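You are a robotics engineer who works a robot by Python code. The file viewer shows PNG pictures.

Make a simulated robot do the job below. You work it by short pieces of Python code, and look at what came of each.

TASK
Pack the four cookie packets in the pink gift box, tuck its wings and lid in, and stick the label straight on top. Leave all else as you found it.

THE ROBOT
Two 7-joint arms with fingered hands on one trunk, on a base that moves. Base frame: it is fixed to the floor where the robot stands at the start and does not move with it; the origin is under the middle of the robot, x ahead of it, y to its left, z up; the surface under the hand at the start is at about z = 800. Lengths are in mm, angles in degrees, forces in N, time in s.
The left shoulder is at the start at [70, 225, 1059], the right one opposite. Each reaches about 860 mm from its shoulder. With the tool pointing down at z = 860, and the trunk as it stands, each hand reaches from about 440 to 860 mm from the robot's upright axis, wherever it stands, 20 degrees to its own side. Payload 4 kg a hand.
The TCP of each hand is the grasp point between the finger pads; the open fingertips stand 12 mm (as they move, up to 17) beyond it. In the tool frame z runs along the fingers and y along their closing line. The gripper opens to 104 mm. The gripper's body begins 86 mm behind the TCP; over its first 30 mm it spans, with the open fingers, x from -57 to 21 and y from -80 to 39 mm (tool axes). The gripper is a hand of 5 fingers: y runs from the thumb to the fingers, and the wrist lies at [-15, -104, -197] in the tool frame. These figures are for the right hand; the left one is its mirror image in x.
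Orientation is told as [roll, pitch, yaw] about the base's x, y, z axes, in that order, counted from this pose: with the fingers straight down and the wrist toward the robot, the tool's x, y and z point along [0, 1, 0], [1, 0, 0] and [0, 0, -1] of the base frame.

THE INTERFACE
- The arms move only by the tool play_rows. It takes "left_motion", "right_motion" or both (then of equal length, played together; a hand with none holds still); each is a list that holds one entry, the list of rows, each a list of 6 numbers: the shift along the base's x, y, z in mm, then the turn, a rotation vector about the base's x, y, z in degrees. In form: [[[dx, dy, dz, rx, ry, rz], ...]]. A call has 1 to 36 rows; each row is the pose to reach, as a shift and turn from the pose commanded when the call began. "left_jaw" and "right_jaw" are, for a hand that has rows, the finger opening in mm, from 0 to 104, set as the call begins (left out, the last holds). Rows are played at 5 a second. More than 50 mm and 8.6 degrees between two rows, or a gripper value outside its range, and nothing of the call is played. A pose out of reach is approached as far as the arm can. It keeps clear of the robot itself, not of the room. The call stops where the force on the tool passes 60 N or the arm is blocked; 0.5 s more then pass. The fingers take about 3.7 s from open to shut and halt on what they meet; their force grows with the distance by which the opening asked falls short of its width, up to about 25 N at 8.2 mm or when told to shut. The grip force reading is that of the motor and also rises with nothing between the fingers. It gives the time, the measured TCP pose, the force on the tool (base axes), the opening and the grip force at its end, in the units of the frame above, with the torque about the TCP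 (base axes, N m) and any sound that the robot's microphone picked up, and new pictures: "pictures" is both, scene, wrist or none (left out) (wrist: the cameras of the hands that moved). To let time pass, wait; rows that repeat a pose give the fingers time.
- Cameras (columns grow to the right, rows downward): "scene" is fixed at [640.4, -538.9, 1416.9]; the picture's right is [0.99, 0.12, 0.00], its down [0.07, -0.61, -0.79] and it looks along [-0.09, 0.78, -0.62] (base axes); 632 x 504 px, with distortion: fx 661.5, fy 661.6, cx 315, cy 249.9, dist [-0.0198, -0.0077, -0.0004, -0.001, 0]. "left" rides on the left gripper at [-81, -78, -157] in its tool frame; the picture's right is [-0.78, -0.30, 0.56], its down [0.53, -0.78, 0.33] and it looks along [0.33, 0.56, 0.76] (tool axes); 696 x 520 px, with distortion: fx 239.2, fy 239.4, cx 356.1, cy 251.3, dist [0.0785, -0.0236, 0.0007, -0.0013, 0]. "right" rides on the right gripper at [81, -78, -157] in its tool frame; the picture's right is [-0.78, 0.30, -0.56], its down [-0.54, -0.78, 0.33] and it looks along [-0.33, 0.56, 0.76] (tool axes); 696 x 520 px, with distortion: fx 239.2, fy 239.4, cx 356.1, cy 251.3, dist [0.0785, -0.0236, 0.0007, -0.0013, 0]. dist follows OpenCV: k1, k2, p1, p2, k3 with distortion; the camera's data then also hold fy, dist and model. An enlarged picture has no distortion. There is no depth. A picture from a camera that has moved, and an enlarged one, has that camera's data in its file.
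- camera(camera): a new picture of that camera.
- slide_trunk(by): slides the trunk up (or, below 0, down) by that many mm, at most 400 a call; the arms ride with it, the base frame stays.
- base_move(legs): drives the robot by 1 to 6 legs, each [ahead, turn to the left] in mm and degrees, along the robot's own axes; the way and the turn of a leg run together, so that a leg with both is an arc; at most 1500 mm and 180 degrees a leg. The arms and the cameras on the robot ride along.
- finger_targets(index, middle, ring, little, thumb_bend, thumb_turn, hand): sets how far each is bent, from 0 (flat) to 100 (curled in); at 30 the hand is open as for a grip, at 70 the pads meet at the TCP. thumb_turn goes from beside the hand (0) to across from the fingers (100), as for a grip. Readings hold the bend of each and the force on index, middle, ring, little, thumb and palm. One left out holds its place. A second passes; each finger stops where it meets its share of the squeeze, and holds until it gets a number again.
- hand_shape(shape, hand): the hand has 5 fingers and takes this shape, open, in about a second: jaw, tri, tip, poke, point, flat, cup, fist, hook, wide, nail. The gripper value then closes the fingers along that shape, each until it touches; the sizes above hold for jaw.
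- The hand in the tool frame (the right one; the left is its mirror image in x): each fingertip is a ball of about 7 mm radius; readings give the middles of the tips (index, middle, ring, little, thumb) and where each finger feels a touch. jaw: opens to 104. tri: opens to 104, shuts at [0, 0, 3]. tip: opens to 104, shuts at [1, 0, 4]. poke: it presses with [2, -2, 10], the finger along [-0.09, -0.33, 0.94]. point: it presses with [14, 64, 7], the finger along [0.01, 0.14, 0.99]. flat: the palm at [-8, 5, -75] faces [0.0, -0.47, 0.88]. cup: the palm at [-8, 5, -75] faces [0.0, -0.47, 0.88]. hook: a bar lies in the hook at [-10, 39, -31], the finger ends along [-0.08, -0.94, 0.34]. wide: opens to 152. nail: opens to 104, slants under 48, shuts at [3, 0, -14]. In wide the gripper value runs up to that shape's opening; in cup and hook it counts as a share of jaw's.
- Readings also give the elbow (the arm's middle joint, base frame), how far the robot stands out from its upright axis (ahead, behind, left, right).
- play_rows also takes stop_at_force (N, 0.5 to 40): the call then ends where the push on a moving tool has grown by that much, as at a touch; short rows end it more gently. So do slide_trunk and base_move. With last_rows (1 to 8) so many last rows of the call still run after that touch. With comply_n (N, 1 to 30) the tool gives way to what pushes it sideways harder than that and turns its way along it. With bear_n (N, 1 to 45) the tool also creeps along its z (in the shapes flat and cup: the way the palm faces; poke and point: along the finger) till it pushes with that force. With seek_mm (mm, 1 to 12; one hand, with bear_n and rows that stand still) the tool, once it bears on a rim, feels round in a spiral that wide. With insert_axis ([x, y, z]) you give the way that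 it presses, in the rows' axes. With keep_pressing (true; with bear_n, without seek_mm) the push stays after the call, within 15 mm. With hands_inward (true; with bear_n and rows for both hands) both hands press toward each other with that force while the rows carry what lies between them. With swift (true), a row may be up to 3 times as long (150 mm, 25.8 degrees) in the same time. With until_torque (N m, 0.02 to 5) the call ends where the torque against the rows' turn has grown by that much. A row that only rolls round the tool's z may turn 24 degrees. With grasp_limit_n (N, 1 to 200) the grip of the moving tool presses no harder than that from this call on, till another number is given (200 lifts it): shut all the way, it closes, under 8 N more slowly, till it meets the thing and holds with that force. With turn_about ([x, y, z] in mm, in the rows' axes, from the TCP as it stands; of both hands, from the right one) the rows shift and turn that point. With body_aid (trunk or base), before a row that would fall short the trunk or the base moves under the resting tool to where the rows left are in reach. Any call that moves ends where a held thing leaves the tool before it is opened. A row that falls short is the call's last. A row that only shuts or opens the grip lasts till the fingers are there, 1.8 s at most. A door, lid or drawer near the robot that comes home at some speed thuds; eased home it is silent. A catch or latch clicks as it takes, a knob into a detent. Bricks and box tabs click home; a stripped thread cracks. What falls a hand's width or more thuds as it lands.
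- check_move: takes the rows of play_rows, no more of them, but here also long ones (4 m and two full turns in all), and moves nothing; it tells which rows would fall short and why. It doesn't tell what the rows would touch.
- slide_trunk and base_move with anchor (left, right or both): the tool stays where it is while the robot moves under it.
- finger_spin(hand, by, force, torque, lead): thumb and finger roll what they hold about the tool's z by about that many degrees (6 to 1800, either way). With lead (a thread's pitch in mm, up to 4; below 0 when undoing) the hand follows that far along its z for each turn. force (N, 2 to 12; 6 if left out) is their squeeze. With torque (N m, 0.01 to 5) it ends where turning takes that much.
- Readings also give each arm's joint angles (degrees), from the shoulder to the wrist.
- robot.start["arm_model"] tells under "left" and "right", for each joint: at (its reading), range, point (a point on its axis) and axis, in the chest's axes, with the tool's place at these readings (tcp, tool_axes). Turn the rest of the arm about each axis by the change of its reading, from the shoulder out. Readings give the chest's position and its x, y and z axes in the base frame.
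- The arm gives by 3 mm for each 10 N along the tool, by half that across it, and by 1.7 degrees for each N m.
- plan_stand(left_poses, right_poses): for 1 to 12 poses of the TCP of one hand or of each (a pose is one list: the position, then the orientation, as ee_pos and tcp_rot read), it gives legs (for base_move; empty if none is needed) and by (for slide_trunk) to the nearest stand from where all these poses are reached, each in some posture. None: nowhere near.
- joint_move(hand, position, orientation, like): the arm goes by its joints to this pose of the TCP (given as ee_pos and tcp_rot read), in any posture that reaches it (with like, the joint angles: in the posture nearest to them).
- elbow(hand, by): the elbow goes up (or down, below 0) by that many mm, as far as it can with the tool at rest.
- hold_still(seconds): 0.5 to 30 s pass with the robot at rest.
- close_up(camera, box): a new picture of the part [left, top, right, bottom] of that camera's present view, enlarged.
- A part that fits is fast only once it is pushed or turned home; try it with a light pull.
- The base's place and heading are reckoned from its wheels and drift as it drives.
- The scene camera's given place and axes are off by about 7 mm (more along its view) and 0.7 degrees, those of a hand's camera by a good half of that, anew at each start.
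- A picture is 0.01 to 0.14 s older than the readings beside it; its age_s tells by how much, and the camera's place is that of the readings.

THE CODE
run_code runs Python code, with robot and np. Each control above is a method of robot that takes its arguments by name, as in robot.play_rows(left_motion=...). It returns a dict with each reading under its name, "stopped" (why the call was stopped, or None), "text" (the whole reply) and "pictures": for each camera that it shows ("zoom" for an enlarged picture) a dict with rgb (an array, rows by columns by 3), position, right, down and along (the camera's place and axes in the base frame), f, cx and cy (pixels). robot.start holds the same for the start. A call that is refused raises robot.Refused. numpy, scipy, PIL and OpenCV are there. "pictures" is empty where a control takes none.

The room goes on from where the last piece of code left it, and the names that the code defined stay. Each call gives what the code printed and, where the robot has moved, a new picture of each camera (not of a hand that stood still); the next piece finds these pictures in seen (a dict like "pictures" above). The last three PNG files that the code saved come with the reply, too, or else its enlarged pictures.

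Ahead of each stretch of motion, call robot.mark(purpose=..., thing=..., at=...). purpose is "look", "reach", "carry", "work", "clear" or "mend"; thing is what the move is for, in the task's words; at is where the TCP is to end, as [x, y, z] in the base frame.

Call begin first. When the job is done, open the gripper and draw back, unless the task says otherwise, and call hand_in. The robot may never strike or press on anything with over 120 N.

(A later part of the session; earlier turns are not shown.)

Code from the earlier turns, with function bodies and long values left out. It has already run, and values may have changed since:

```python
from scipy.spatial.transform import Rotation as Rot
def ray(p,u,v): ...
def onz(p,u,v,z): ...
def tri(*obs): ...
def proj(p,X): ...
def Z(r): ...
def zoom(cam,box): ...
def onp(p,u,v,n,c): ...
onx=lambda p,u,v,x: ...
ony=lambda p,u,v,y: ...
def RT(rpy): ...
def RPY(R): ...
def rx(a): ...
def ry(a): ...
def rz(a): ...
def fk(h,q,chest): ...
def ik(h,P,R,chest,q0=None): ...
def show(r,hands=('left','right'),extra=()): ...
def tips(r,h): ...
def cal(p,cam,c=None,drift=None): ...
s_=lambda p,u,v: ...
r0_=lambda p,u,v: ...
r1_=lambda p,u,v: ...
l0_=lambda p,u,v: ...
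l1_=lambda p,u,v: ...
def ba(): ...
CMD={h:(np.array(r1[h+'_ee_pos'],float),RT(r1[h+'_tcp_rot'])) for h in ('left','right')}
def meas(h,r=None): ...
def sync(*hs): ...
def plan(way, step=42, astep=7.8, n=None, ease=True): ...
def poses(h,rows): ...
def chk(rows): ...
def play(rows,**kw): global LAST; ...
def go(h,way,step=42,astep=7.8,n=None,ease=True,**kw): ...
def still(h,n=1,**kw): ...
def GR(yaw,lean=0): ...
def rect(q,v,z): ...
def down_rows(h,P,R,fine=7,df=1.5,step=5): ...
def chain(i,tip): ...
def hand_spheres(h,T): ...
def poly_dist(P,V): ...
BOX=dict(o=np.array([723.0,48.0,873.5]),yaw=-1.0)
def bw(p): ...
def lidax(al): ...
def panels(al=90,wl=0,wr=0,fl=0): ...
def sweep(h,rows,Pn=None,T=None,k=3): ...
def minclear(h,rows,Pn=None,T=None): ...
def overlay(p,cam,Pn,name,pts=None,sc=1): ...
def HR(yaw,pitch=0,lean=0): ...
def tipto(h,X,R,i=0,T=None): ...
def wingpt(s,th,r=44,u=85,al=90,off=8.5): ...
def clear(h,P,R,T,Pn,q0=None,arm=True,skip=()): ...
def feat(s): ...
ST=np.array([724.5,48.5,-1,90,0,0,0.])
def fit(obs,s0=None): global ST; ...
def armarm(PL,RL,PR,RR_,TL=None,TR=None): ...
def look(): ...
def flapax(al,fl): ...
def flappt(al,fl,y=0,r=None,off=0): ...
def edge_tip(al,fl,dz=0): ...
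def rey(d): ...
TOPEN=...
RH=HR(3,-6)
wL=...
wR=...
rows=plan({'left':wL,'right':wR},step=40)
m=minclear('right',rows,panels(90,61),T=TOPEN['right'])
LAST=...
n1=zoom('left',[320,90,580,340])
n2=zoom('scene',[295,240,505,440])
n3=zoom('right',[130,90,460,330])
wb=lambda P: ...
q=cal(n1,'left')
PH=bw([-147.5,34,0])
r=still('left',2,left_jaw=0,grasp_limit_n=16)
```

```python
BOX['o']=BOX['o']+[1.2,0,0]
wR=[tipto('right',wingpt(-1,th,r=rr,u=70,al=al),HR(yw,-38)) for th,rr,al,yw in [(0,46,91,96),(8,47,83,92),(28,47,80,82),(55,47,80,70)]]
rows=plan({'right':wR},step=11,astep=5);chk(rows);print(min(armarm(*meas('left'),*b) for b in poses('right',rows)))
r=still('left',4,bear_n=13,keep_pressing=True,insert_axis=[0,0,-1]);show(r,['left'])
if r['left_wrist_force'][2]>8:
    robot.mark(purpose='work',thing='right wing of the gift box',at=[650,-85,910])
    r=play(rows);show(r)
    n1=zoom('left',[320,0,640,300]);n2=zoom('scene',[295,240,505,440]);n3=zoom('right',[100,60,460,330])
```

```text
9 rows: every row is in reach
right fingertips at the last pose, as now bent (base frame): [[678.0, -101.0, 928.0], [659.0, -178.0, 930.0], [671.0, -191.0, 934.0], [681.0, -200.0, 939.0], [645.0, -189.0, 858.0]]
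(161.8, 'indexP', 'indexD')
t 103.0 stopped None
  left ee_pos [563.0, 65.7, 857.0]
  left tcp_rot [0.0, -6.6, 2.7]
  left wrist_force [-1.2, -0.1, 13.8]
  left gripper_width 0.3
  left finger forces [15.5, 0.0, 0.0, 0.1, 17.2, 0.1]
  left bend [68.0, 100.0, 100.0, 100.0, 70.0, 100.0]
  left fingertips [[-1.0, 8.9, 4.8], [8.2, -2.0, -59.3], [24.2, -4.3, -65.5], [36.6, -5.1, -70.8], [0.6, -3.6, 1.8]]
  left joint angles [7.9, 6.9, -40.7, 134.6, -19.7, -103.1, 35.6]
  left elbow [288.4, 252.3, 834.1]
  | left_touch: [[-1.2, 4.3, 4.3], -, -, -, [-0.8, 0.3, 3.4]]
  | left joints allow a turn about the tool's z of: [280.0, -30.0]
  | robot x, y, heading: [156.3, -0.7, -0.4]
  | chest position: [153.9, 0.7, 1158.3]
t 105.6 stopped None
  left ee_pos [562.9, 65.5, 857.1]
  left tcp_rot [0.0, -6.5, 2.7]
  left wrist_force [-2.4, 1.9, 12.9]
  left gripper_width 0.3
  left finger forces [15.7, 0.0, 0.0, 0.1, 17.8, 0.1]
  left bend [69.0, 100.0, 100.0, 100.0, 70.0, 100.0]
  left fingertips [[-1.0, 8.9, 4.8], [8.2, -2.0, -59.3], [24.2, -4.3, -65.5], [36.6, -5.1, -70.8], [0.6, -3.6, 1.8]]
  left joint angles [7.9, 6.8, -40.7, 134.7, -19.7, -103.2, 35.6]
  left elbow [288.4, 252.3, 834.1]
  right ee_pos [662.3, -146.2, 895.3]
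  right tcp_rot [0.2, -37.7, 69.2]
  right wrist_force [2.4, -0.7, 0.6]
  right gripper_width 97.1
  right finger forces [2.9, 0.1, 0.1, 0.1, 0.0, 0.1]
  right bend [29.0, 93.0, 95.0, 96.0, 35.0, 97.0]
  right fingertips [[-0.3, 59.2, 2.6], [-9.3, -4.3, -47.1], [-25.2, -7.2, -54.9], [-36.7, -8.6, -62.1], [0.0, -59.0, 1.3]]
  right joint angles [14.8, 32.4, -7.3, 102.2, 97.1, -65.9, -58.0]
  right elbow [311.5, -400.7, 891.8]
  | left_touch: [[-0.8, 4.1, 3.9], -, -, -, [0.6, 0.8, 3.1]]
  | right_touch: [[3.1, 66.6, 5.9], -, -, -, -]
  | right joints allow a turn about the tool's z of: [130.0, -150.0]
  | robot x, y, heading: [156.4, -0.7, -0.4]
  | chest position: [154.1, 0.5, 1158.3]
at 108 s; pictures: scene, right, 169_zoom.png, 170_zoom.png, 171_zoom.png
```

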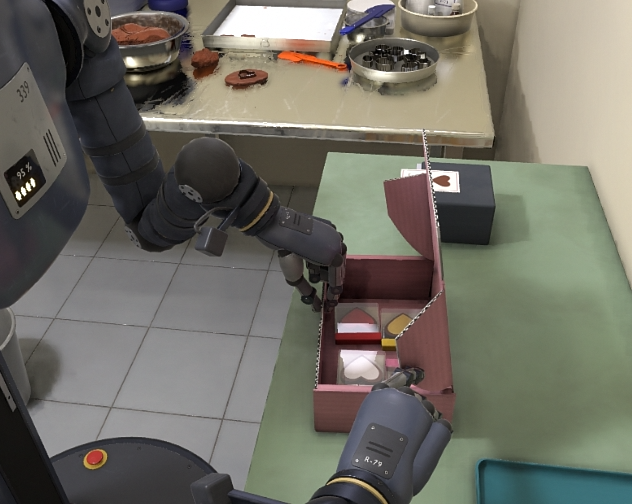

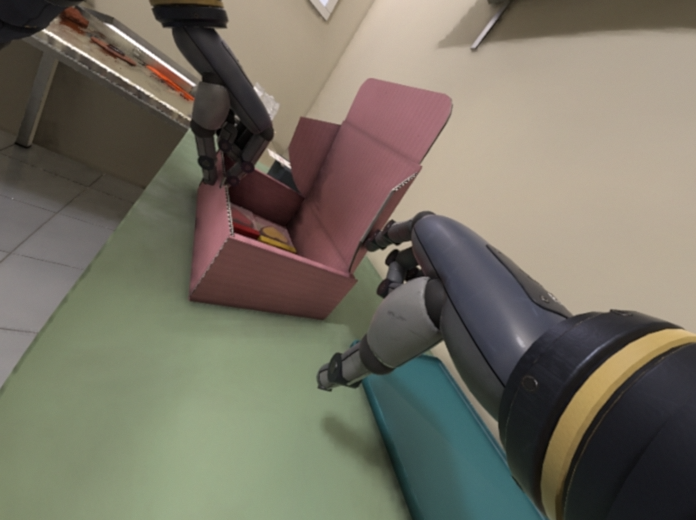

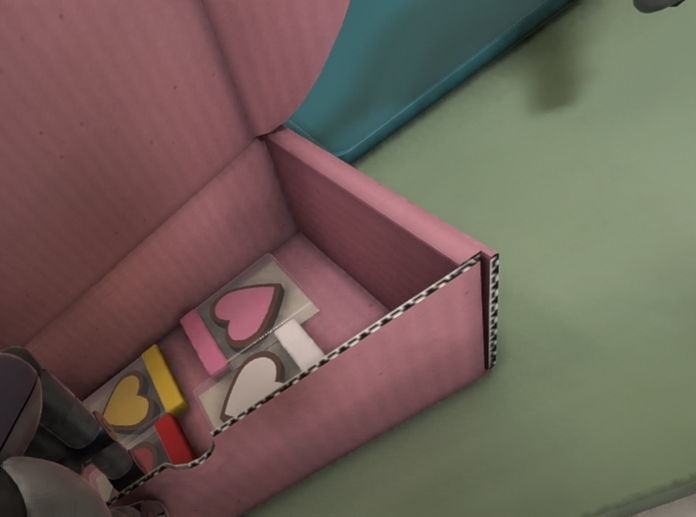

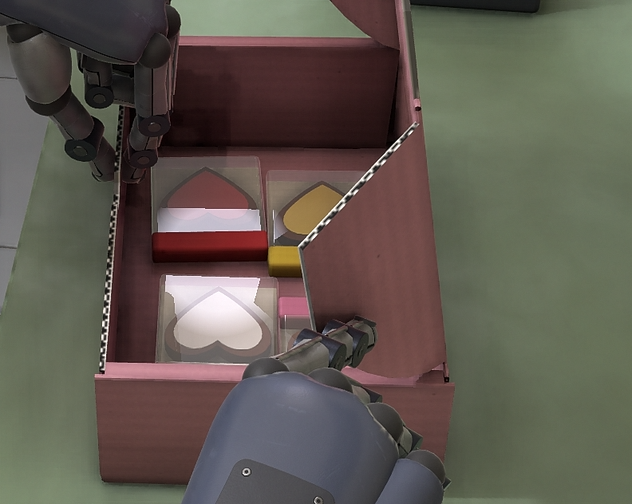

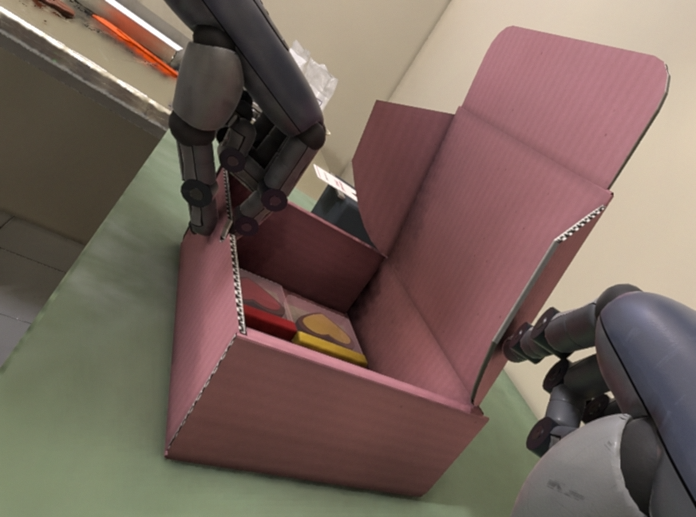

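```python
fit([(n1,'left',{'FRt':(498,254),'FRb':(496,368)}),(n2,'scene',{'FRt':(97,376),'FRb':(102,482),'BRt':(454,385),'RWt':(300,247),'RLc':(417,104)}),(n3,'right',{'FRt':(237,334),'FRb':(167,458),'BRb':(420,498),'BRt':(489,418),'RWt':(557,240),'LWt':(376,100)})],[714,41,4,80,60,52,0])
def wingcoord(s,X):
    a,nn=lidax(ST[3]);d=wb(X)-[0,104.5*s,0];return 'u %.1f rad %.1f ang %.1f'%(d@a,np.hypot(d[1],d@nn),np.degrees(np.arctan2(d@nn,s*d[1])))
print(wingcoord(-1,tips(LAST,'right')[0]))
wR=[tipto('right',wingpt(-1,th,r=rr,u=70,al=al),HR(yw,-38)) for th,rr,al,yw in [(75,45,82,66),(98,44,85,63),(123,44,88,60)]]
rows=plan({'right':wR},step=11,astep=5);d=min(armarm(*meas('left'),*b) for b in poses('right',rows));print(d)
if d[0]>15:
    r=play(rows);show(r,['right'])
    n2=zoom('scene',[295,120,505,440]);n3=zoom('right',[100,40,480,340])
```

```text
x,y,yaw,lid,wl,wr,flap [711.2  43.1   4.9  79.4  47.1  54.8   0. ] max res 3.8
u 63.5 rad 48.8 ang 41.7
(118.3, 'indexP', 'indexD')
t 112.2 stopped None
  right ee_pos [647.3, -92.4, 899.5]
  right tcp_rot [0.1, -37.5, 59.8]
  right wrist_force [-0.5, -0.7, -0.2]
  right gripper_width 87.4
  right finger forces [1.4, 0.0, 0.0, 0.0, 0.0, 0.1]
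  right bend [37.0, 93.0, 95.0, 96.0, 35.0, 98.0]
  right fingertips [[1.9, 49.5, 3.5], [-9.3, -4.3, -47.1], [-25.2, -7.2, -54.9], [-36.7, -8.6, -62.1], [-0.3, -59.9, 1.3]]
  right joint angles [9.6, 28.8, -11.8, 115.0, 78.2, -53.8, -41.3]
  right elbow [294.1, -379.5, 873.4]
  | left_touch: [[-1.2, 4.3, 3.5], -, -, -, [-0.4, 0.9, 3.5]]
  | right_touch: [[3.7, 56.0, 10.5], -, -, -, -]
  | right joints allow a turn about the tool's z of: [80.0, -180.0]
  | robot x, y, heading: [156.3, -0.7, -0.4]
  | chest position: [154.1, 0.5, 1158.3]
at 114 s; pictures: scene, right, 174_zoom.png, 175_zoom.png
```

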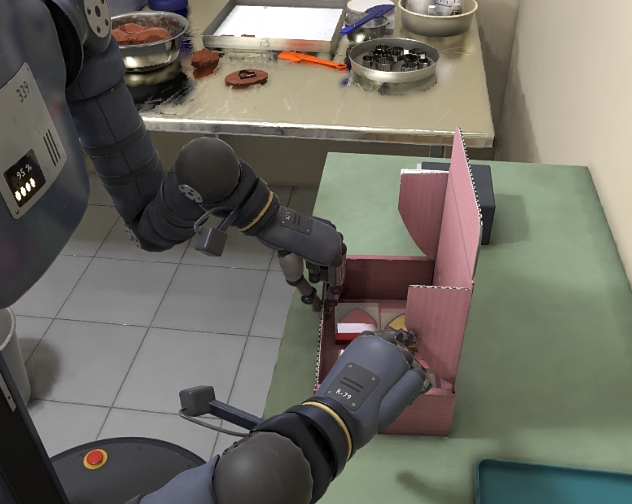

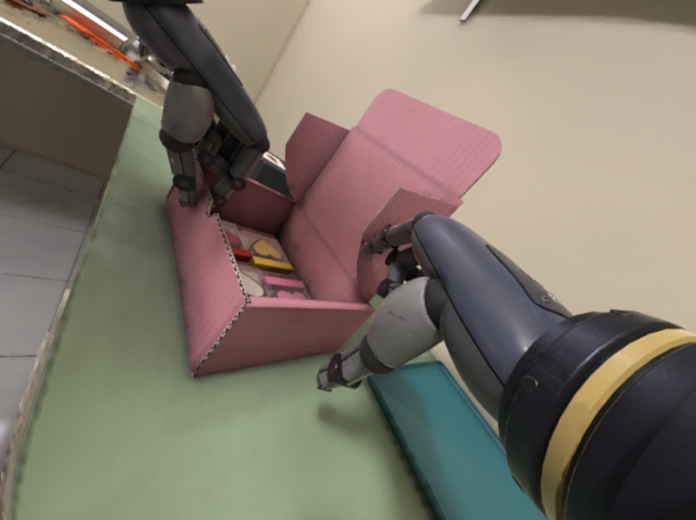

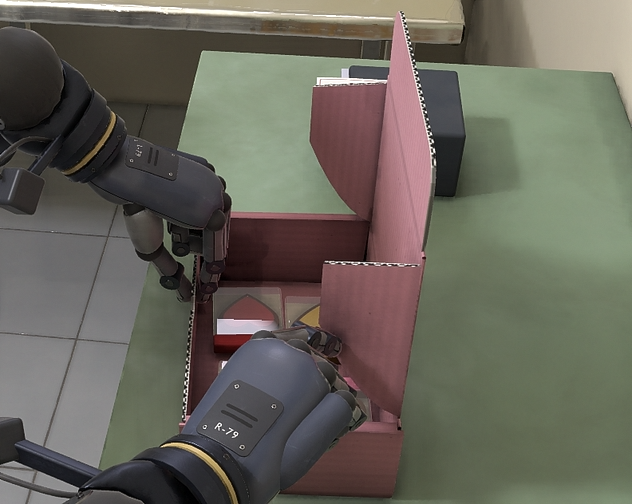

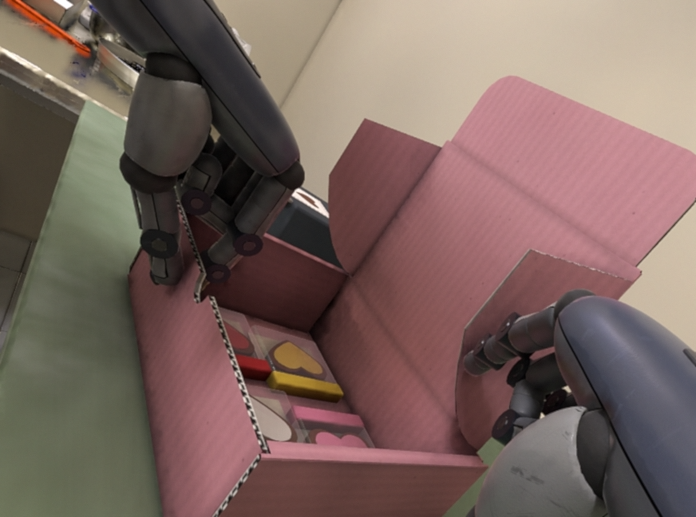

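```python
fit([(n2,'scene',{'FRt':(179,424),'BRb':(391,497),'BRt':(402,431),'RWt':(324,263),'RLc':(424,255),'LWt':(314,86)}),(n3,'right',{'FRt':(260,457),'BRt':(486,467),'RWt':(531,251),'LWt':(365,119),'RLc':(639,269),'LWc':(442,147)})],[713,41,4,89,60,118,0])
def Cpose(s,al,th=100,r=40,u=100,beta=28,out=0,back=0,T=None):
    a,nn=lidax(al);B=rz(BOX['yaw']);inb=np.array([0,-s,0.]);b=np.radians(beta)
    y=-nn*np.cos(b)+inb*np.sin(b);z=nn*np.sin(b)+inb*np.cos(b);R=B@np.array([np.cross(y,z),y,z]).T
    X=wingpt(s,th,r=r,u=u,al=al)+B@(-inb*out-nn*back)
    return X-R@np.array(T[4]),R
TC={h:TOPEN[h].copy() for h in TOPEN}
for h in TC: TC[h][0]=[0,28.5,4];TC[h][4]=[0,-28.5,3]
ch=np.array(LAST['chest position'])
def rep(h,P,R,T,Pn,q,skip=(),k=3):
    o,q=clear(h,P,R,T,Pn,q,skip=skip);f=fk(h,q,ch)
    print(h,P,q,'err',np.linalg.norm(f[0]-P).round(1),'el',f[2][3].round(),[(a_,float(b[0]),b[1]) for a_,b in sorted(o.items(),key=lambda x:x[1][0])[:k]]);return q
for h,s,w in [('right',-1,'wingR'),('left',1,'wingL')]:
    q=None
    for al,th in [(90,55),(90,100),(60,100),(32,100)]:
        q=rep(h,*Cpose(s,al,th,T=TC[h]),TC[h],panels(al,max(th,61),max(th,61)),q,skip=[(w,'thumbD')])
q=None
for X,R in [(bw([-190,20,10]),HR(15,0)),(bw([-172,20,-23]),HR(15,-22)),(bw([-148,20,24]),HR(15,-22))]:
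    q=rep('right',*tipto('right',X,R,4,TOPEN['right']),TOPEN['right'],{},q,k=1)
rep('left',*tipto('left',bw([0,60,8]),HR(-75,-27),0,TOPEN['left']),TOPEN['left'],panels(28,90,90,105),None)
```

```text
x,y,yaw,lid,wl,wr,flap [714.5  41.6   3.5  89.1  61.4 113.7   0. ] max res 1.3
right [720.7 -82.  973. ] [ 36.4  17.6 -12.3  67.5 109.8 -80.5  11.4] err 0.0 el [ 427. -320.  916.] [('lid', 13.8, 'indexD'), ('wingR', 13.8, 'indexD'), ('flap', 41.8, 'indexD')]
right [706.  -54.3 973. ] [ 33.6  16.2 -13.5  73.3 108.2 -76.9  13.8] err 0.0 el [ 416. -312.  904.] [('lid', 0.7, 'indexD'), ('wingR', 7.1, 'middleM'), ('flap', 37.1, 'indexD')]
right [658.  -57.3 952.5] [ 24.9  14.7  -8.1  82.3 109.  -78.8 -15. ] err 0.0 el [ 376. -306.  876.] [('lid', 0.7, 'indexD'), ('wingR', 7.1, 'middleM'), ('flap', 37.1, 'indexD')]
right [628.1 -59.1 913.9] [ 19.   12.3  -4.5  84.1 110.  -84.  -46.1] err 0.0 el [ 348. -293.  860.] [('lid', 0.7, 'indexD'), ('wingR', 7.1, 'middleM'), ('Ri', 9.4, 'thumbD')]
left [705.7 164.9 973. ] [  35.8   -0.9   32.8   74.2   75.3 -109.1   15. ] err 0.0 el [431. 231. 900.] [('lid', 13.8, 'indexD'), ('wingL', 13.8, 'indexD'), ('disp', 40.4, 'forearm')]
left [694.4 135.7 973. ] [  33.    -4.9   31.5   79.8   74.2 -107.9   16.7] err 0.0 el [418. 208. 891.] [('lid', 0.7, 'indexD'), ('wingL', 7.1, 'middleM'), ('flap', 37.1, 'indexD')]
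left [646.4 132.8 952.5] [  26.3   -7.3   32.8   88.    80.6 -110.   -10.7] err 0.0 el [385. 194. 871.] [('lid', 0.7, 'indexD'), ('wingL', 7.1, 'middleM'), ('flap', 37.1, 'indexD')]
left [616.5 130.9 913.9] [  21.1   -8.4   33.6   89.3   85.3 -113.   -40.7] err 0.0 el [358. 188. 858.] [('lid', 0.7, 'indexD'), ('wingL', 7.1, 'middleM'), ('Li', 9.4, 'thumbD')]
right [580.6  65.2 885. ] [  20.3  -10.8  -44.5  117.4  -12.5 -106.8   25. ] err 0.0 el [ 349. -149.  862.] [('table', 74.0, 'indexD')]
right [593.7  65.  874. ] [ 12.5   1.  -53.5 122.9 -25.1 -82.1  34.7] err 0.0 el [ 307. -214.  839.] [('table', 41.3, 'thumbD')]
right [617.7  66.5 921. ] [ 19.2  -3.5 -49.6 122.8 -20.6 -88.4  30.1] err 0.0 el [ 344. -189.  852.] [('table', 88.3, 'thumbD')]
left [700.  153.5 857.3] [ 25.9   7.5  10.8  88.1  67.2 -98.2 -66.2] err 0.0 el [384. 272. 873.] [('lid', -1.2, 'indexD'), ('back', -0.3, 'indexD'), ('Lo', 7.7, 'middleM')]
at 114 s; pictures: none, as the robot has not moved
```

```python
from scipy.spatial.transform import Slerp
def mixR(A,B,t): return Slerp([0,1],Rot.from_matrix([A,B]))(t).as_matrix()
PRc,RRc=Cpose(-1,90,48,T=TC['right']);P0,Ra=CMD['right']
wR=[(P0+[8,-42,6],mixR(Ra,RRc,.12)),([692,-140,938],mixR(Ra,RRc,.5)),([722,-108,968],mixR(Ra,RRc,.88)),(PRc,RRc)]
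rows=plan({'right':wR},step=30);chk(rows);sweep('right',rows,panels(90,61,57),T=TC['right'],k=2);sweep('right',rows,panels(90,61,57),T=TOPEN['right'],k=1)
```

```text
13 rows: every row is in reach
right fingertips at the last pose, as now bent (base frame): [[765.0, -56.0, 965.0], [746.0, -128.0, 956.0], [747.0, -136.0, 940.0], [750.0, -143.0, 928.0], [673.0, -117.0, 966.0]]
[ 653.4 -110.3  909.3] [('wingR', 1.3, 'middleP'), ('Ro', 42.6, 'thumbD')]
[ 659.2 -132.1  913.6] [('wingR', 5.0, 'indexD'), ('Ro', 56.2, 'indexD')]
[ 666.2 -135.5  918.7] [('wingR', 11.4, 'indexD'), ('lid', 57.1, 'indexD')]
[ 674.  -137.9  924.2] [('wingR', 19.0, 'indexD'), ('lid', 54.7, 'indexD')]
[ 682.  -139.4  930.1] [('wingR', 26.0, 'indexD'), ('lid', 52.8, 'indexD')]
[ 689.8 -140.   936.2] [('wingR', 32.1, 'indexD'), ('lid', 51.4, 'indexD')]
[ 697.3 -138.8  942.7] [('wingR', 36.4, 'indexD'), ('lid', 49.6, 'indexD')]
[ 705.4 -133.8  950.1] [('wingR', 37.7, 'indexD'), ('lid', 44.9, 'indexD')]
[ 713.1 -125.6  957.6] [('wingR', 32.9, 'thumbD'), ('lid', 38.7, 'indexD')]
[ 719.2 -115.6  964.3] [('wingR', 27.0, 'thumbD'), ('lid', 32.2, 'indexD')]
[ 722.8 -104.3  969.2] [('wingR', 19.9, 'thumbD'), ('lid', 25.4, 'indexD')]
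[724.3 -91.5 972. ] [('wingR', 10.6, 'thumbD'), ('lid', 19.5, 'indexD')]
[724.8 -84.9 973. ] [('wingR', 5.7, 'thumbD'), ('lid', 18.1, 'indexD')]
[ 653.4 -110.3  909.3] [('wingR', 1.3, 'middleP')]
[ 659.2 -132.1  913.6] [('wingR', -5.8, 'indexD')]
[ 666.2 -135.5  918.7] [('wingR', 4.4, 'indexD')]
[ 674.  -137.9  924.2] [('wingR', 14.1, 'indexD')]
[ 682.  -139.4  930.1] [('wingR', 22.9, 'indexD')]
[ 689.8 -140.   936.2] [('wingR', 30.6, 'indexD')]
[ 697.3 -138.8  942.7] [('wingR', 36.4, 'indexD')]
[ 705.4 -133.8  950.1] [('lid', 38.9, 'indexD')]
[ 713.1 -125.6  957.6] [('lid', 40.0, 'indexD')]
[ 719.2 -115.6  964.3] [('wingR', 35.8, 'thumbD')]
[ 722.8 -104.3  969.2] [('wingR', 24.6, 'thumbD')]
[724.3 -91.5 972. ] [('wingR', 12.3, 'thumbD')]
[724.8 -84.9 973. ] [('wingR', 5.9, 'thumbD')]
at 117 s; pictures: scene
```

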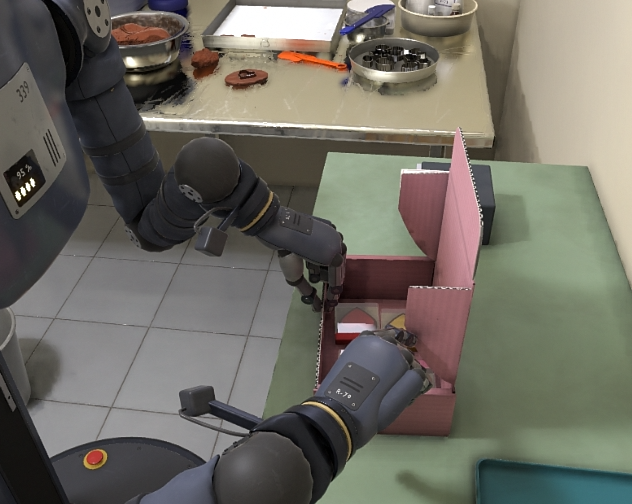

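```python
robot.mark(purpose='reach',thing='right wing and lid of the gift box',at=PRc.round().tolist())
r=play(rows,right_jaw=46);show(r,['right'])
robot.mark(purpose='clear',thing='front wall of the gift box',at=[565,72,900])
sync('left')
r=play({'left':np.array([[0,0,1.5,0,0,0]]*2)},left_jaw=46);show(r,['left'])
PLc,RLc=Cpose(1,90,50,T=TC['left']);P0,Ra=CMD['left']
wL=[(P0+[2,8,42],mixR(Ra,RLc,.05)),([595,170,935],mixR(Ra,RLc,.3)),([655,225,955],mixR(Ra,RLc,.6)),([700,203,968],mixR(Ra,RLc,.88)),(PLc,RLc)]
rows=plan({'left':wL},step=40);chk(rows);minclear('left',rows,panels(90,61,57),T=TC['left'])
```

```text
t 121.3 stopped None
  right ee_pos [724.3, -85.8, 965.6]
  right tcp_rot [89.9, 0.2, 31.7]
  right wrist_force [0.7, 0.2, -0.3]
  right gripper_width 46.9
  right finger forces [0.0, 0.0, 0.1, 0.1, 0.1, 0.0]
  right bend [52.0, 93.0, 95.0, 96.0, 52.0, 100.0]
  right fingertips [[-0.1, 30.5, 4.1], [-9.2, -4.0, -47.6], [-25.2, -7.2, -54.9], [-36.7, -8.6, -62.1], [0.5, -30.8, 2.8]]
  right joint angles [37.6, 19.6, -16.2, 64.7, 113.7, -79.5, 8.6]
  right elbow [432.1, -332.5, 923.2]
  | left_touch: [[-0.8, 3.9, 4.2], -, -, -, [-0.1, 0.6, 2.9]]
  | right joints allow a turn about the tool's z of: [100.0, -50.0]
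  | robot x, y, heading: [156.4, -0.7, -0.4]
  | chest position: [154.2, 0.7, 1158.3]
t 122.2 stopped None
  left ee_pos [561.5, 66.9, 851.4]
  left tcp_rot [0.1, -5.8, 2.6]
  left wrist_force [-0.4, -0.1, -0.5]
  left gripper_width 10.6
  left finger forces [0.0, 0.1, 0.0, 0.0, 0.0, 0.1]
  left bend [64.0, 100.0, 100.0, 100.0, 67.0, 100.0]
  left fingertips [[-1.7, 13.9, 4.4], [8.5, -2.2, -58.2], [24.4, -5.6, -64.4], [37.5, -6.1, -69.8], [-0.4, -10.4, 2.9]]
  left joint angles [7.5, 7.1, -40.6, 134.3, -19.4, -102.9, 35.6]
  left elbow [283.1, 254.2, 835.0]
  | left joints allow a turn about the tool's z of: [280.0, -30.0]
  | robot x, y, heading: [156.4, -0.7, -0.4]
  | chest position: [155.1, 0.3, 1158.5]
15 rows: every row is in reach
left fingertips at the last pose, as now bent (base frame): [[732.0, 151.0, 967.0], [725.0, 216.0, 959.0], [726.0, 225.0, 942.0], [728.0, 230.0, 930.0], [679.0, 177.0, 967.0]]
[('wingL', (6.7, 'indexP', [596.0, 172.0, 936.0])), ('lid', (16.8, 'indexD', [708.0, 167.0, 973.0])), ('front', (20.1, 'indexD', [564.0, 68.0, 882.0])), ('disp', (40.2, 'forearm', [708.0, 167.0, 973.0]))]
at 122 s; pictures: scene, right, left
```

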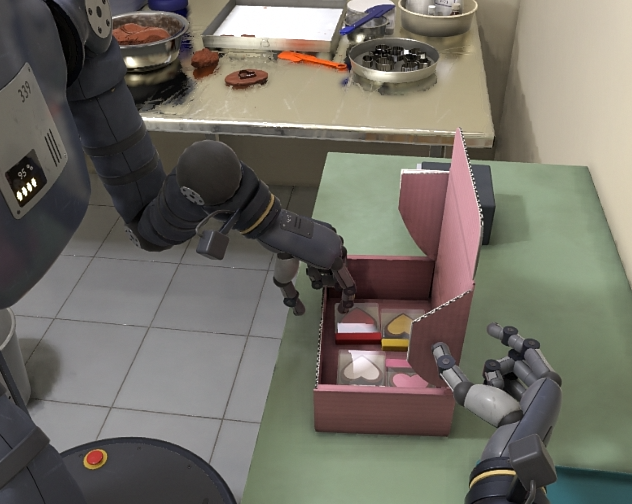

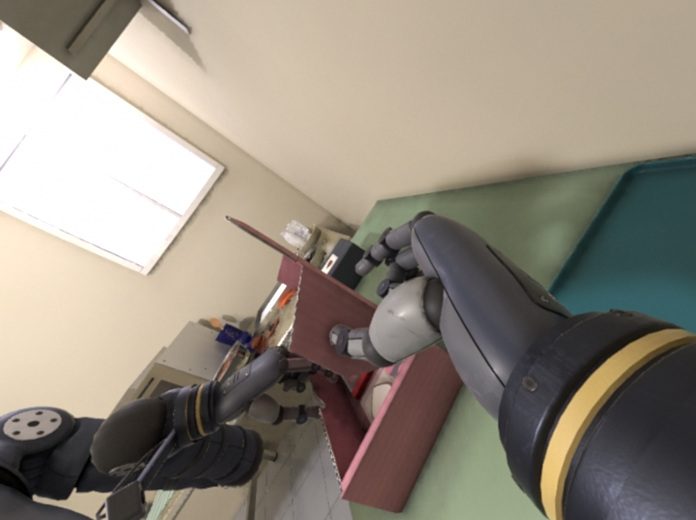

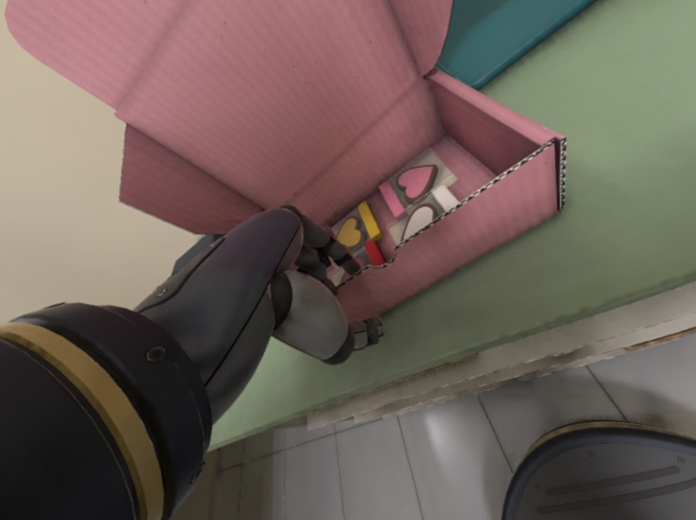

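```python
sync();P0,Ra=CMD['left']
for h in TC: TC[h][0]=[0,30.5,4];TC[h][4]=[0,-30.5,3]
PLc,RLc=Cpose(1,90,50,u=97,T=TC['left'])
wL=[(P0+[2,8,48],mixR(Ra,RLc,.05)),([590,178,935],mixR(Ra,RLc,.3)),([655,228,955],mixR(Ra,RLc,.6)),([700,205,966],mixR(Ra,RLc,.88)),(PLc,RLc)]
rows=plan({'left':wL},step=40);m=minclear('left',rows,panels(90,61,57),T=TC['left'])
if m>6:
    robot.mark(purpose='reach',thing='left wing and lid of the gift box',at=PLc.round().tolist())
    r=play(rows);show(r);print(PLc)
    n1=zoom('left',[200,180,500,520]);n2=zoom('scene',[295,110,535,440]);n3=zoom('right',[210,200,480,520])
```

```text
[('wingL', (7.0, 'thumbD', [710.0, 167.0, 970.0])), ('front', (18.9, 'indexD', [562.0, 69.0, 875.0])), ('lid', (20.0, 'indexD', [710.0, 167.0, 970.0])), ('disp', (37.4, 'forearm', [710.0, 167.0, 970.0]))]
t 126.1 stopped None
  left ee_pos [712.0, 165.3, 970.7]
  left tcp_rot [-90.2, 0.1, -24.6]
  left wrist_force [0.8, -0.4, 0.3]
  left gripper_width 46.9
  left finger forces [0.1, 0.0, 0.1, 0.0, 0.0, 0.0]
  left bend [52.0, 93.0, 95.0, 96.0, 51.0, 100.0]
  left fingertips [[-0.3, 30.1, 4.5], [8.6, -4.1, -47.9], [24.7, -6.4, -56.2], [37.2, -9.2, -61.8], [0.9, -31.5, 3.1]]
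  left joint angles [30.7, 12.6, 12.9, 72.7, 95.1, -93.8, 15.5]
  left elbow [407.6, 299.5, 894.5]
  right ee_pos [725.6, -86.1, 964.1]
  right tcp_rot [89.9, 0.2, 31.7]
  right wrist_force [0.6, 0.2, 0.1]
  right gripper_width 46.9
  right finger forces [0.1, 0.1, 0.0, 0.0, 0.0, 0.0]
  right bend [52.0, 93.0, 95.0, 96.0, 52.0, 100.0]
  right fingertips [[-0.1, 30.5, 4.1], [-9.2, -4.0, -47.6], [-25.2, -7.2, -54.9], [-36.7, -8.6, -62.1], [0.5, -30.8, 2.8]]
  right joint angles [37.7, 19.5, -16.2, 64.5, 113.7, -79.6, 8.5]
  right elbow [430.7, -331.2, 926.1]
  | left joints allow a turn about the tool's z of: [70.0, -110.0]
  | robot x, y, heading: [156.4, -0.7, -0.4]
  | chest position: [154.3, 0.1, 1158.1]
[710.  166.6 970. ]
at 126 s; pictures: scene, left, 184_zoom.png, 185_zoom.png, 186_zoom.png
```

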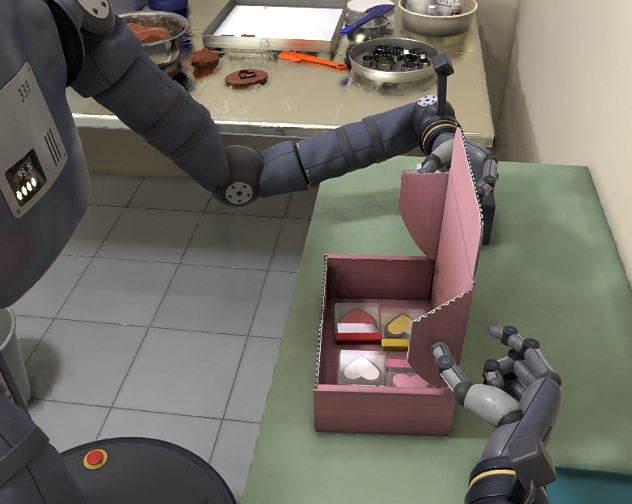

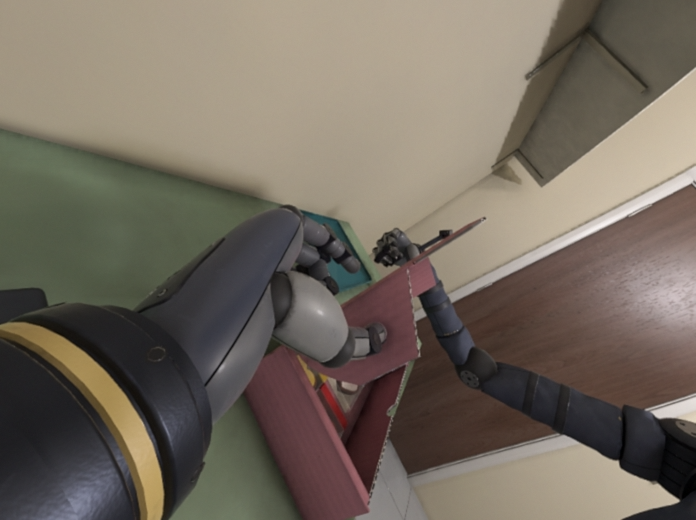

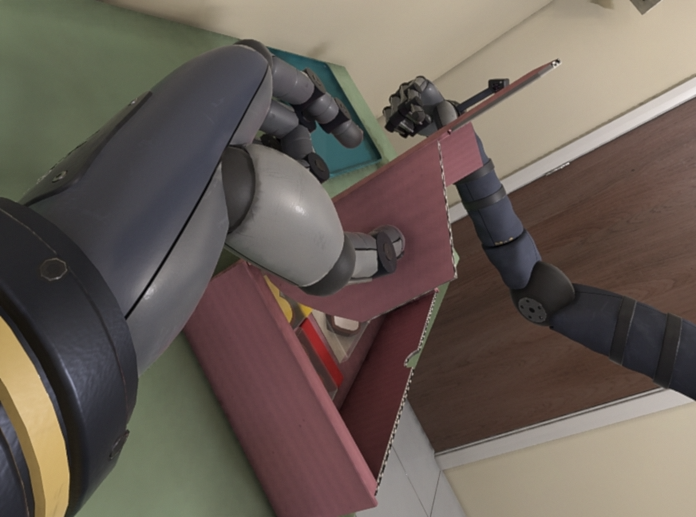

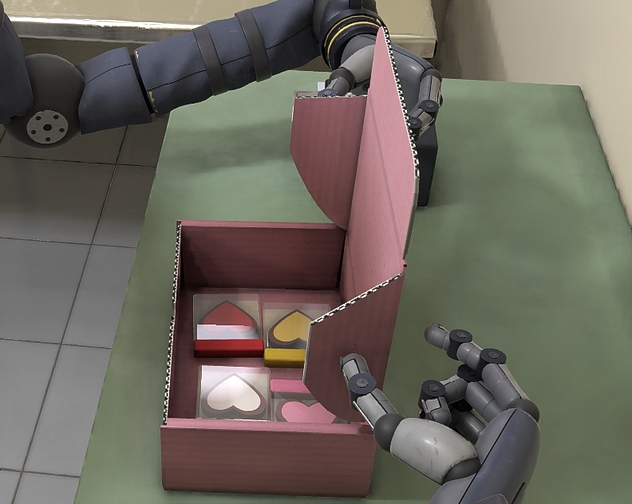

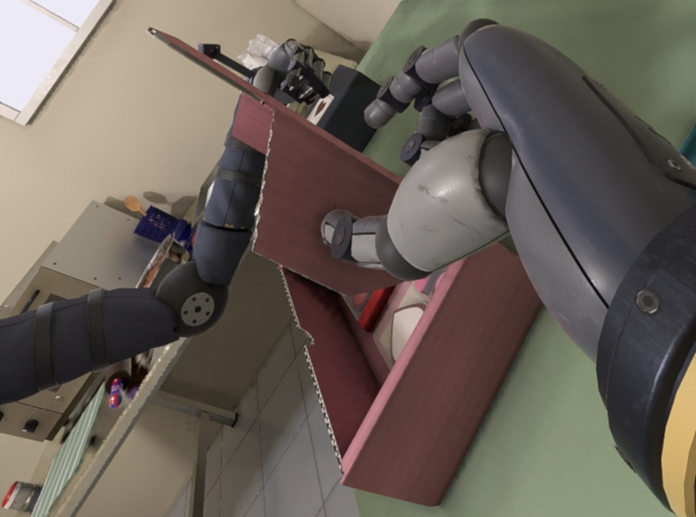

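```python
fit([(n1,'left',{'FLt':(375,507),'BLt':(242,260),'LWt':(455,278),'LWc':(439,141)}),(n2,'scene',{'FRt':(161,427),'FRb':(165,492),'BRb':(368,497),'FLt':(177,220),'RWt':(311,323),'RLc':(404,264),'LWt':(295,97)}),(n3,'right',{'FRt':(340,484),'FRb':(437,505),'RWt':(253,250),'RWc':(273,112)})],[714,41,4,90,60,57,0])
sync()
W={h:[Cpose(s,90,th,r=rr,u=97,T=TC[h]) for th,rr in [(65,42),(84,43),(103,43)]] for h,s in [('left',1),('right',-1)]}
robot.mark(purpose='work',thing='wings of the gift box',at=W['right'][-1][0].round().tolist())
r=play(plan(W,step=9));show(r)
for h,s in [('left',1),('right',-1)]: print(h,wingcoord(s,tips(r,h)[4]),wb(tips(r,h)[0]))
```

```text
x,y,yaw,lid,wl,wr,flap [715.8  40.9   3.4  90.1  59.   66.2   0. ] max res 4.5
t 127.7 stopped None
  left ee_pos [694.5, 132.5, 970.5]
  left tcp_rot [-90.1, 0.0, -24.5]
  left wrist_force [-0.6, 1.5, -0.7]
  left gripper_width 47.0
  left finger forces [0.1, 0.0, 0.0, 0.0, 1.7, 0.1]
  left bend [52.0, 93.0, 95.0, 96.0, 54.0, 100.0]
  left fingertips [[-0.3, 30.1, 4.5], [8.6, -4.1, -47.9], [24.7, -6.4, -56.2], [37.2, -9.2, -61.8], [0.9, -31.4, 3.9]]
  left joint angles [26.3, 11.9, 8.6, 80.3, 96.6, -88.5, 18.2]
  left elbow [387.3, 294.9, 878.8]
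  right ee_pos [704.9, -52.0, 971.1]
  right tcp_rot [90.3, 0.0, 31.9]
  right wrist_force [0.8, -1.5, -0.2]
  right gripper_width 47.4
  right finger forces [0.0, 0.0, 0.0, 0.0, 1.6, 0.2]
  right bend [52.0, 93.0, 95.0, 96.0, 52.0, 100.0]
  right fingertips [[-0.1, 30.5, 4.1], [-9.2, -4.0, -47.6], [-25.2, -7.2, -54.9], [-36.7, -8.6, -62.1], [0.5, -30.8, 2.8]]
  right joint angles [33.9, 18.2, -17.2, 73.4, 111.8, -74.6, 12.7]
  right elbow [414.8, -323.5, 907.4]
  | left_touch: [-, -, -, -, [-0.2, -27.6, 8.5]]
  | right_touch: [-, -, -, -, [0.1, -27.4, 7.9]]
  | left joints allow a turn about the tool's z of: [70.0, -120.0]
  | right joints allow a turn about the tool's z of: [110.0, -70.0]
  | robot x, y, heading: [156.4, -0.7, -0.4]
  | chest position: [155.2, -0.2, 1158.1]
left u 96.5 rad 45.7 ang 90.7 [ 8.6 74.6 97.8]
right u 98.5 rad 45.0 ang 90.2 [  8.5 -73.9  98. ]
at 128 s; pictures: scene, right, left
```

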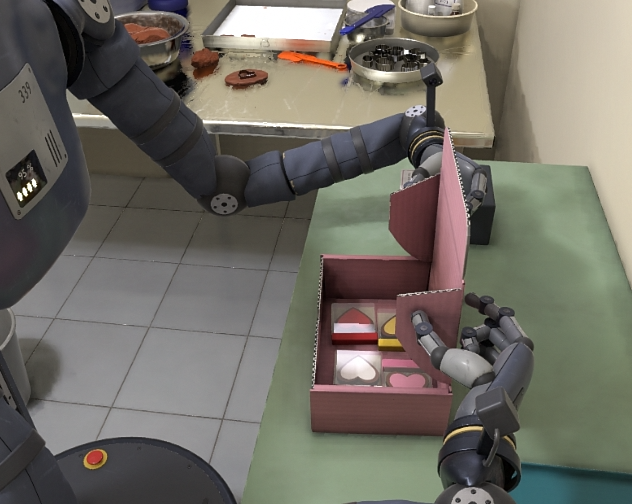

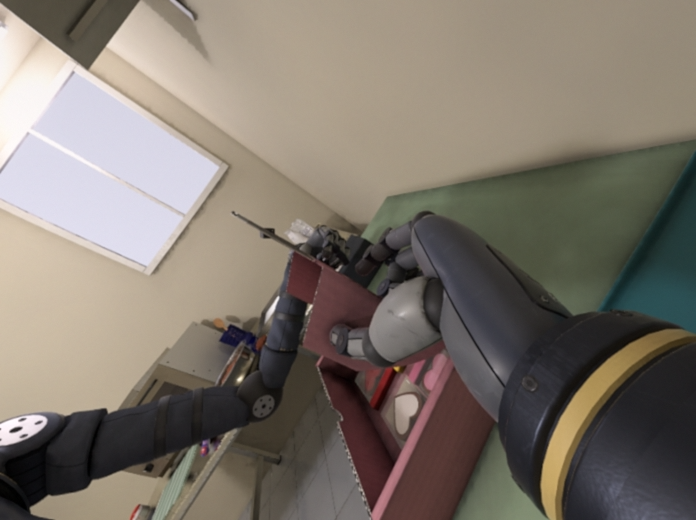

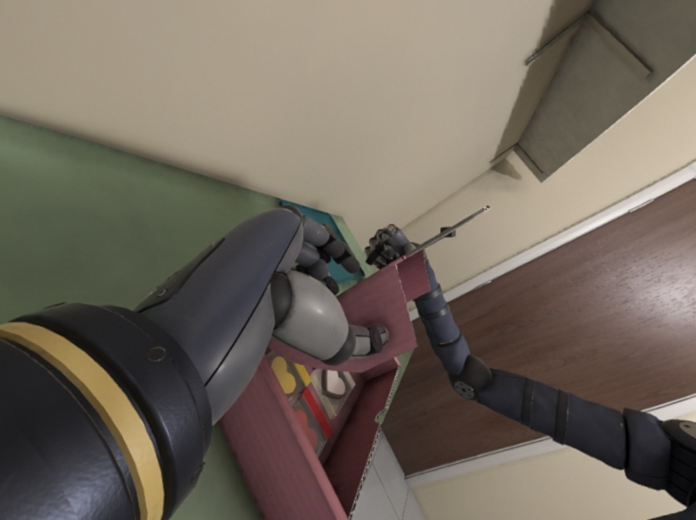

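```python
n2=zoom('scene',[295,110,535,440]);n4=zoom('scene',[295,270,485,440])
```

```text
at 128 s; pictures: 190_zoom.png, 191_zoom.png
```

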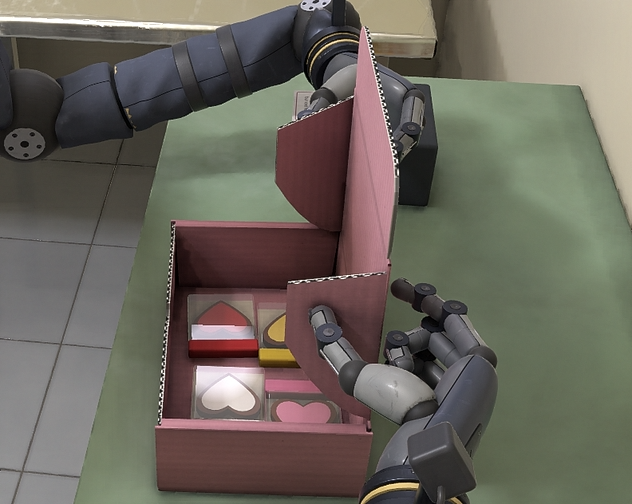

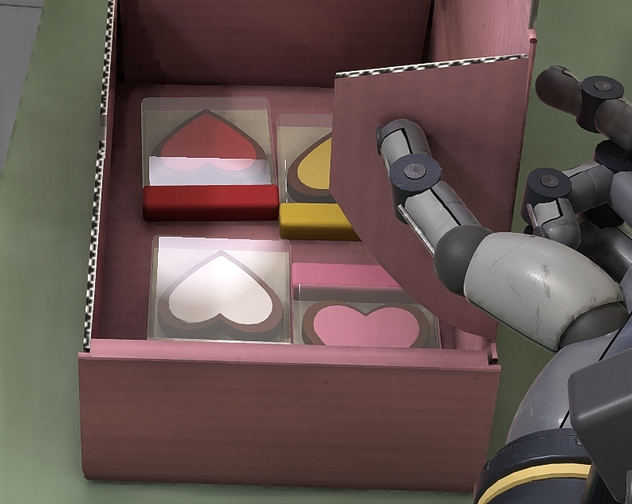

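```python
fit([(n2,'scene',{'FRt':(155,427),'FRb':(159,492),'BRt':(372,433),'FLt':(171,220),'RWt':(288,283),'RLc':(389,264),'LWt':(278,128),'LWc':(355,97)}),(n4,'scene',{'FRt':(79,353),'BRt':(501,366),'RWt':(335,75),'RWc':(527,58)})],[711,41,3.5,87,104,104,0])
def hinge_turn(h,d,base=None):
    P,R=base or CMD[h];Q=Rot.from_rotvec(-rz(BOX['yaw'])[:,1]*np.radians(d)).as_matrix();return BOX['o']+Q@(P-BOX['o']),Q@R
W={h:[hinge_turn(h,d) for d in (8,16,24)] for h in ('left','right')}
rows=plan(W,step=9,astep=4.5);chk(rows)
robot.mark(purpose='work',thing='lid and wings of the gift box',at=hinge_turn('right',56)[0].round().tolist())
r=play(rows);show(r)
n2=zoom('scene',[280,110,520,440])
```

```text
x,y,yaw,lid,wl,wr,flap [710.7  41.6   3.9  88.2 102.  103.7   0. ] max res 2.1
7 rows: every row is in reach
left fingertips at the last pose, as now bent (base frame): [[678.0, 113.0, 968.0], [673.0, 174.0, 958.0], [680.0, 183.0, 944.0], [685.0, 190.0, 933.0], [626.0, 139.0, 946.0]]
right fingertips at the last pose, as now bent (base frame): [[687.0, -35.0, 968.0], [690.0, -96.0, 957.0], [697.0, -104.0, 943.0], [705.0, -110.0, 933.0], [640.0, -67.0, 947.0]]
t 129.6 stopped None
  left ee_pos [656.0, 129.0, 959.4]
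  left tcp_rot [-77.8, -21.1, -26.8]
  left wrist_force [0.8, 1.3, 0.9]
  left gripper_width 45.5
  left finger forces [1.7, 0.1, 0.1, 0.1, 1.1, 0.0]
  left bend [51.0, 93.0, 95.0, 96.0, 52.0, 100.0]
  left fingertips [[-0.4, 30.5, 5.2], [8.6, -4.1, -47.9], [24.7, -6.4, -56.2], [37.2, -9.2, -61.8], [0.0, -31.4, 3.5]]
  left joint angles [19.9, 12.4, 8.9, 87.5, 101.4, -87.0, -4.9]
  left elbow [352.4, 301.6, 863.7]
  right ee_pos [666.6, -53.4, 957.5]
  right tcp_rot [78.3, -20.8, 33.7]
  right wrist_force [1.5, -0.4, 1.1]
  right gripper_width 45.1
  right finger forces [1.0, 0.1, 0.0, 0.0, 1.0, 0.0]
  right bend [51.0, 93.0, 95.0, 96.0, 53.0, 100.0]
  right fingertips [[1.1, 31.5, 4.8], [-9.2, -4.0, -47.6], [-25.2, -7.2, -54.9], [-36.7, -8.6, -62.1], [0.5, -30.8, 2.8]]
  right joint angles [26.7, 17.4, -12.6, 81.4, 111.7, -75.2, -9.7]
  right elbow [385.1, -316.4, 885.1]
  | left_touch: [[-0.6, 26.4, 6.8], -, -, -, [-0.4, -26.8, 8.3]]
  | right_touch: [[1.4, 25.3, 6.5], -, -, -, [-0.9, -27.5, 8.8]]
  | left joints allow a turn about the tool's z of: [70.0, -170.0]
  | right joints allow a turn about the tool's z of: [160.0, -70.0]
  | robot x, y, heading: [156.4, -0.7, -0.4]
  | chest position: [155.1, -0.2, 1158.5]
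at 130 s; pictures: scene, right, left, 194_zoom.png
```

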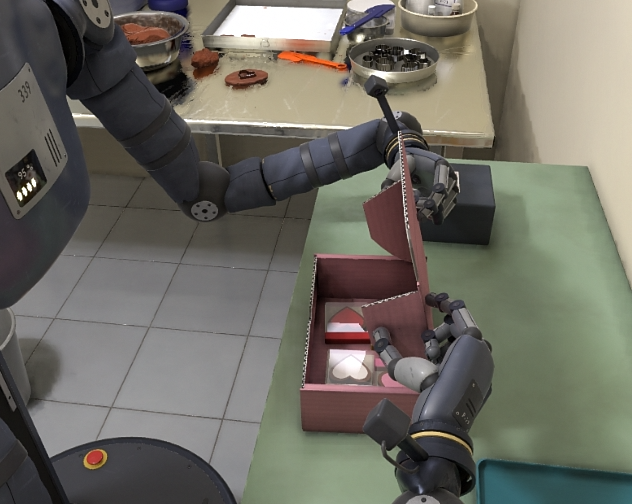

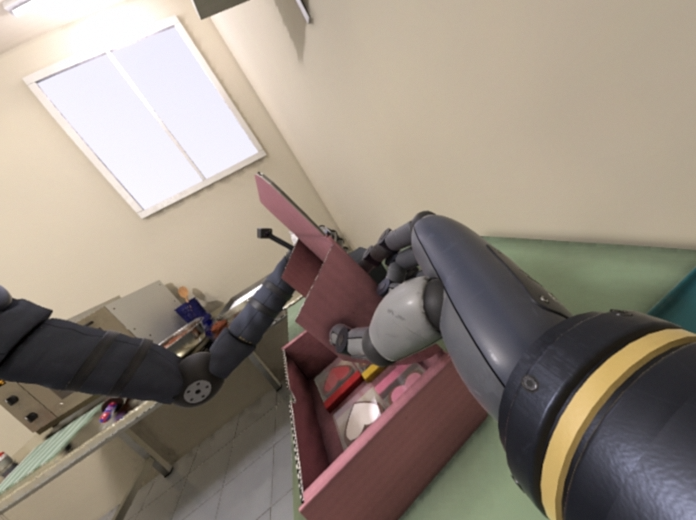

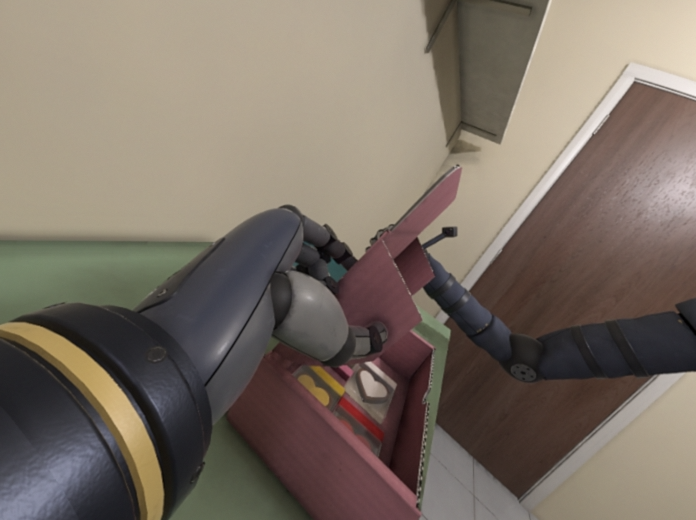

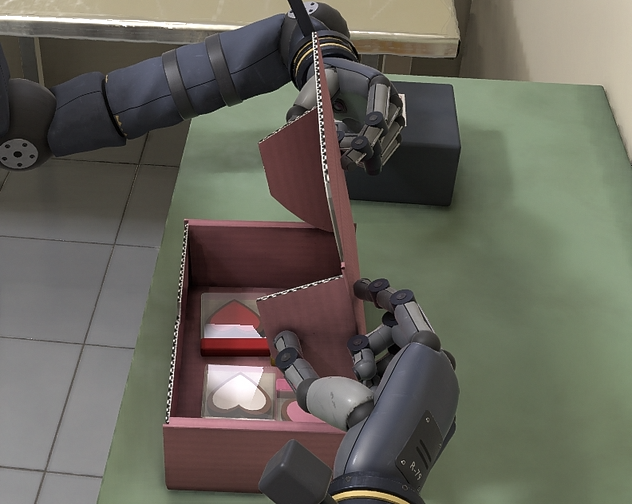

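```python
fit([(n2,'scene',{'FRt':(163,425),'FRb':(167,490),'FLt':(184,219),'RWt':(257,300),'RLc':(344,264),'LWt':(258,142),'LWc':(316,107)}),(seen['left'],'left',{'LWt':(422,321),'LWc':(387,243)}),(seen['right'],'right',{'RWt':(296,321),'FRt':(301,517)})],[700,41,3.5,74,102,102,0])
a,nn=lidax(ST[3])
for h,s in [('left',1),('right',-1)]: print(h,wingcoord(s,tips(r,h)[4]),wb(tips(r,h)[0])@a,wb(tips(r,h)[0])@nn)
q=cal(seen['scene'],'scene');print('table edge',onz(q,327,153,801),onz(q,245,480,801))
```

```text
x,y,yaw,lid,wl,wr,flap [700.7  39.4   3.6  75.3  97.9 104.6   0. ] max res 7.3
left u 88.6 rad 44.6 ang 90.7 97.80224421047932 -8.360458721006944
right u 87.9 rad 45.4 ang 92.6 96.93426770454894 -7.978289759335769
table edge [520.1 542.8 801. ] [ 506.8 -153.8  801. ]
at 130 s; pictures: none, as the robot has not moved
```

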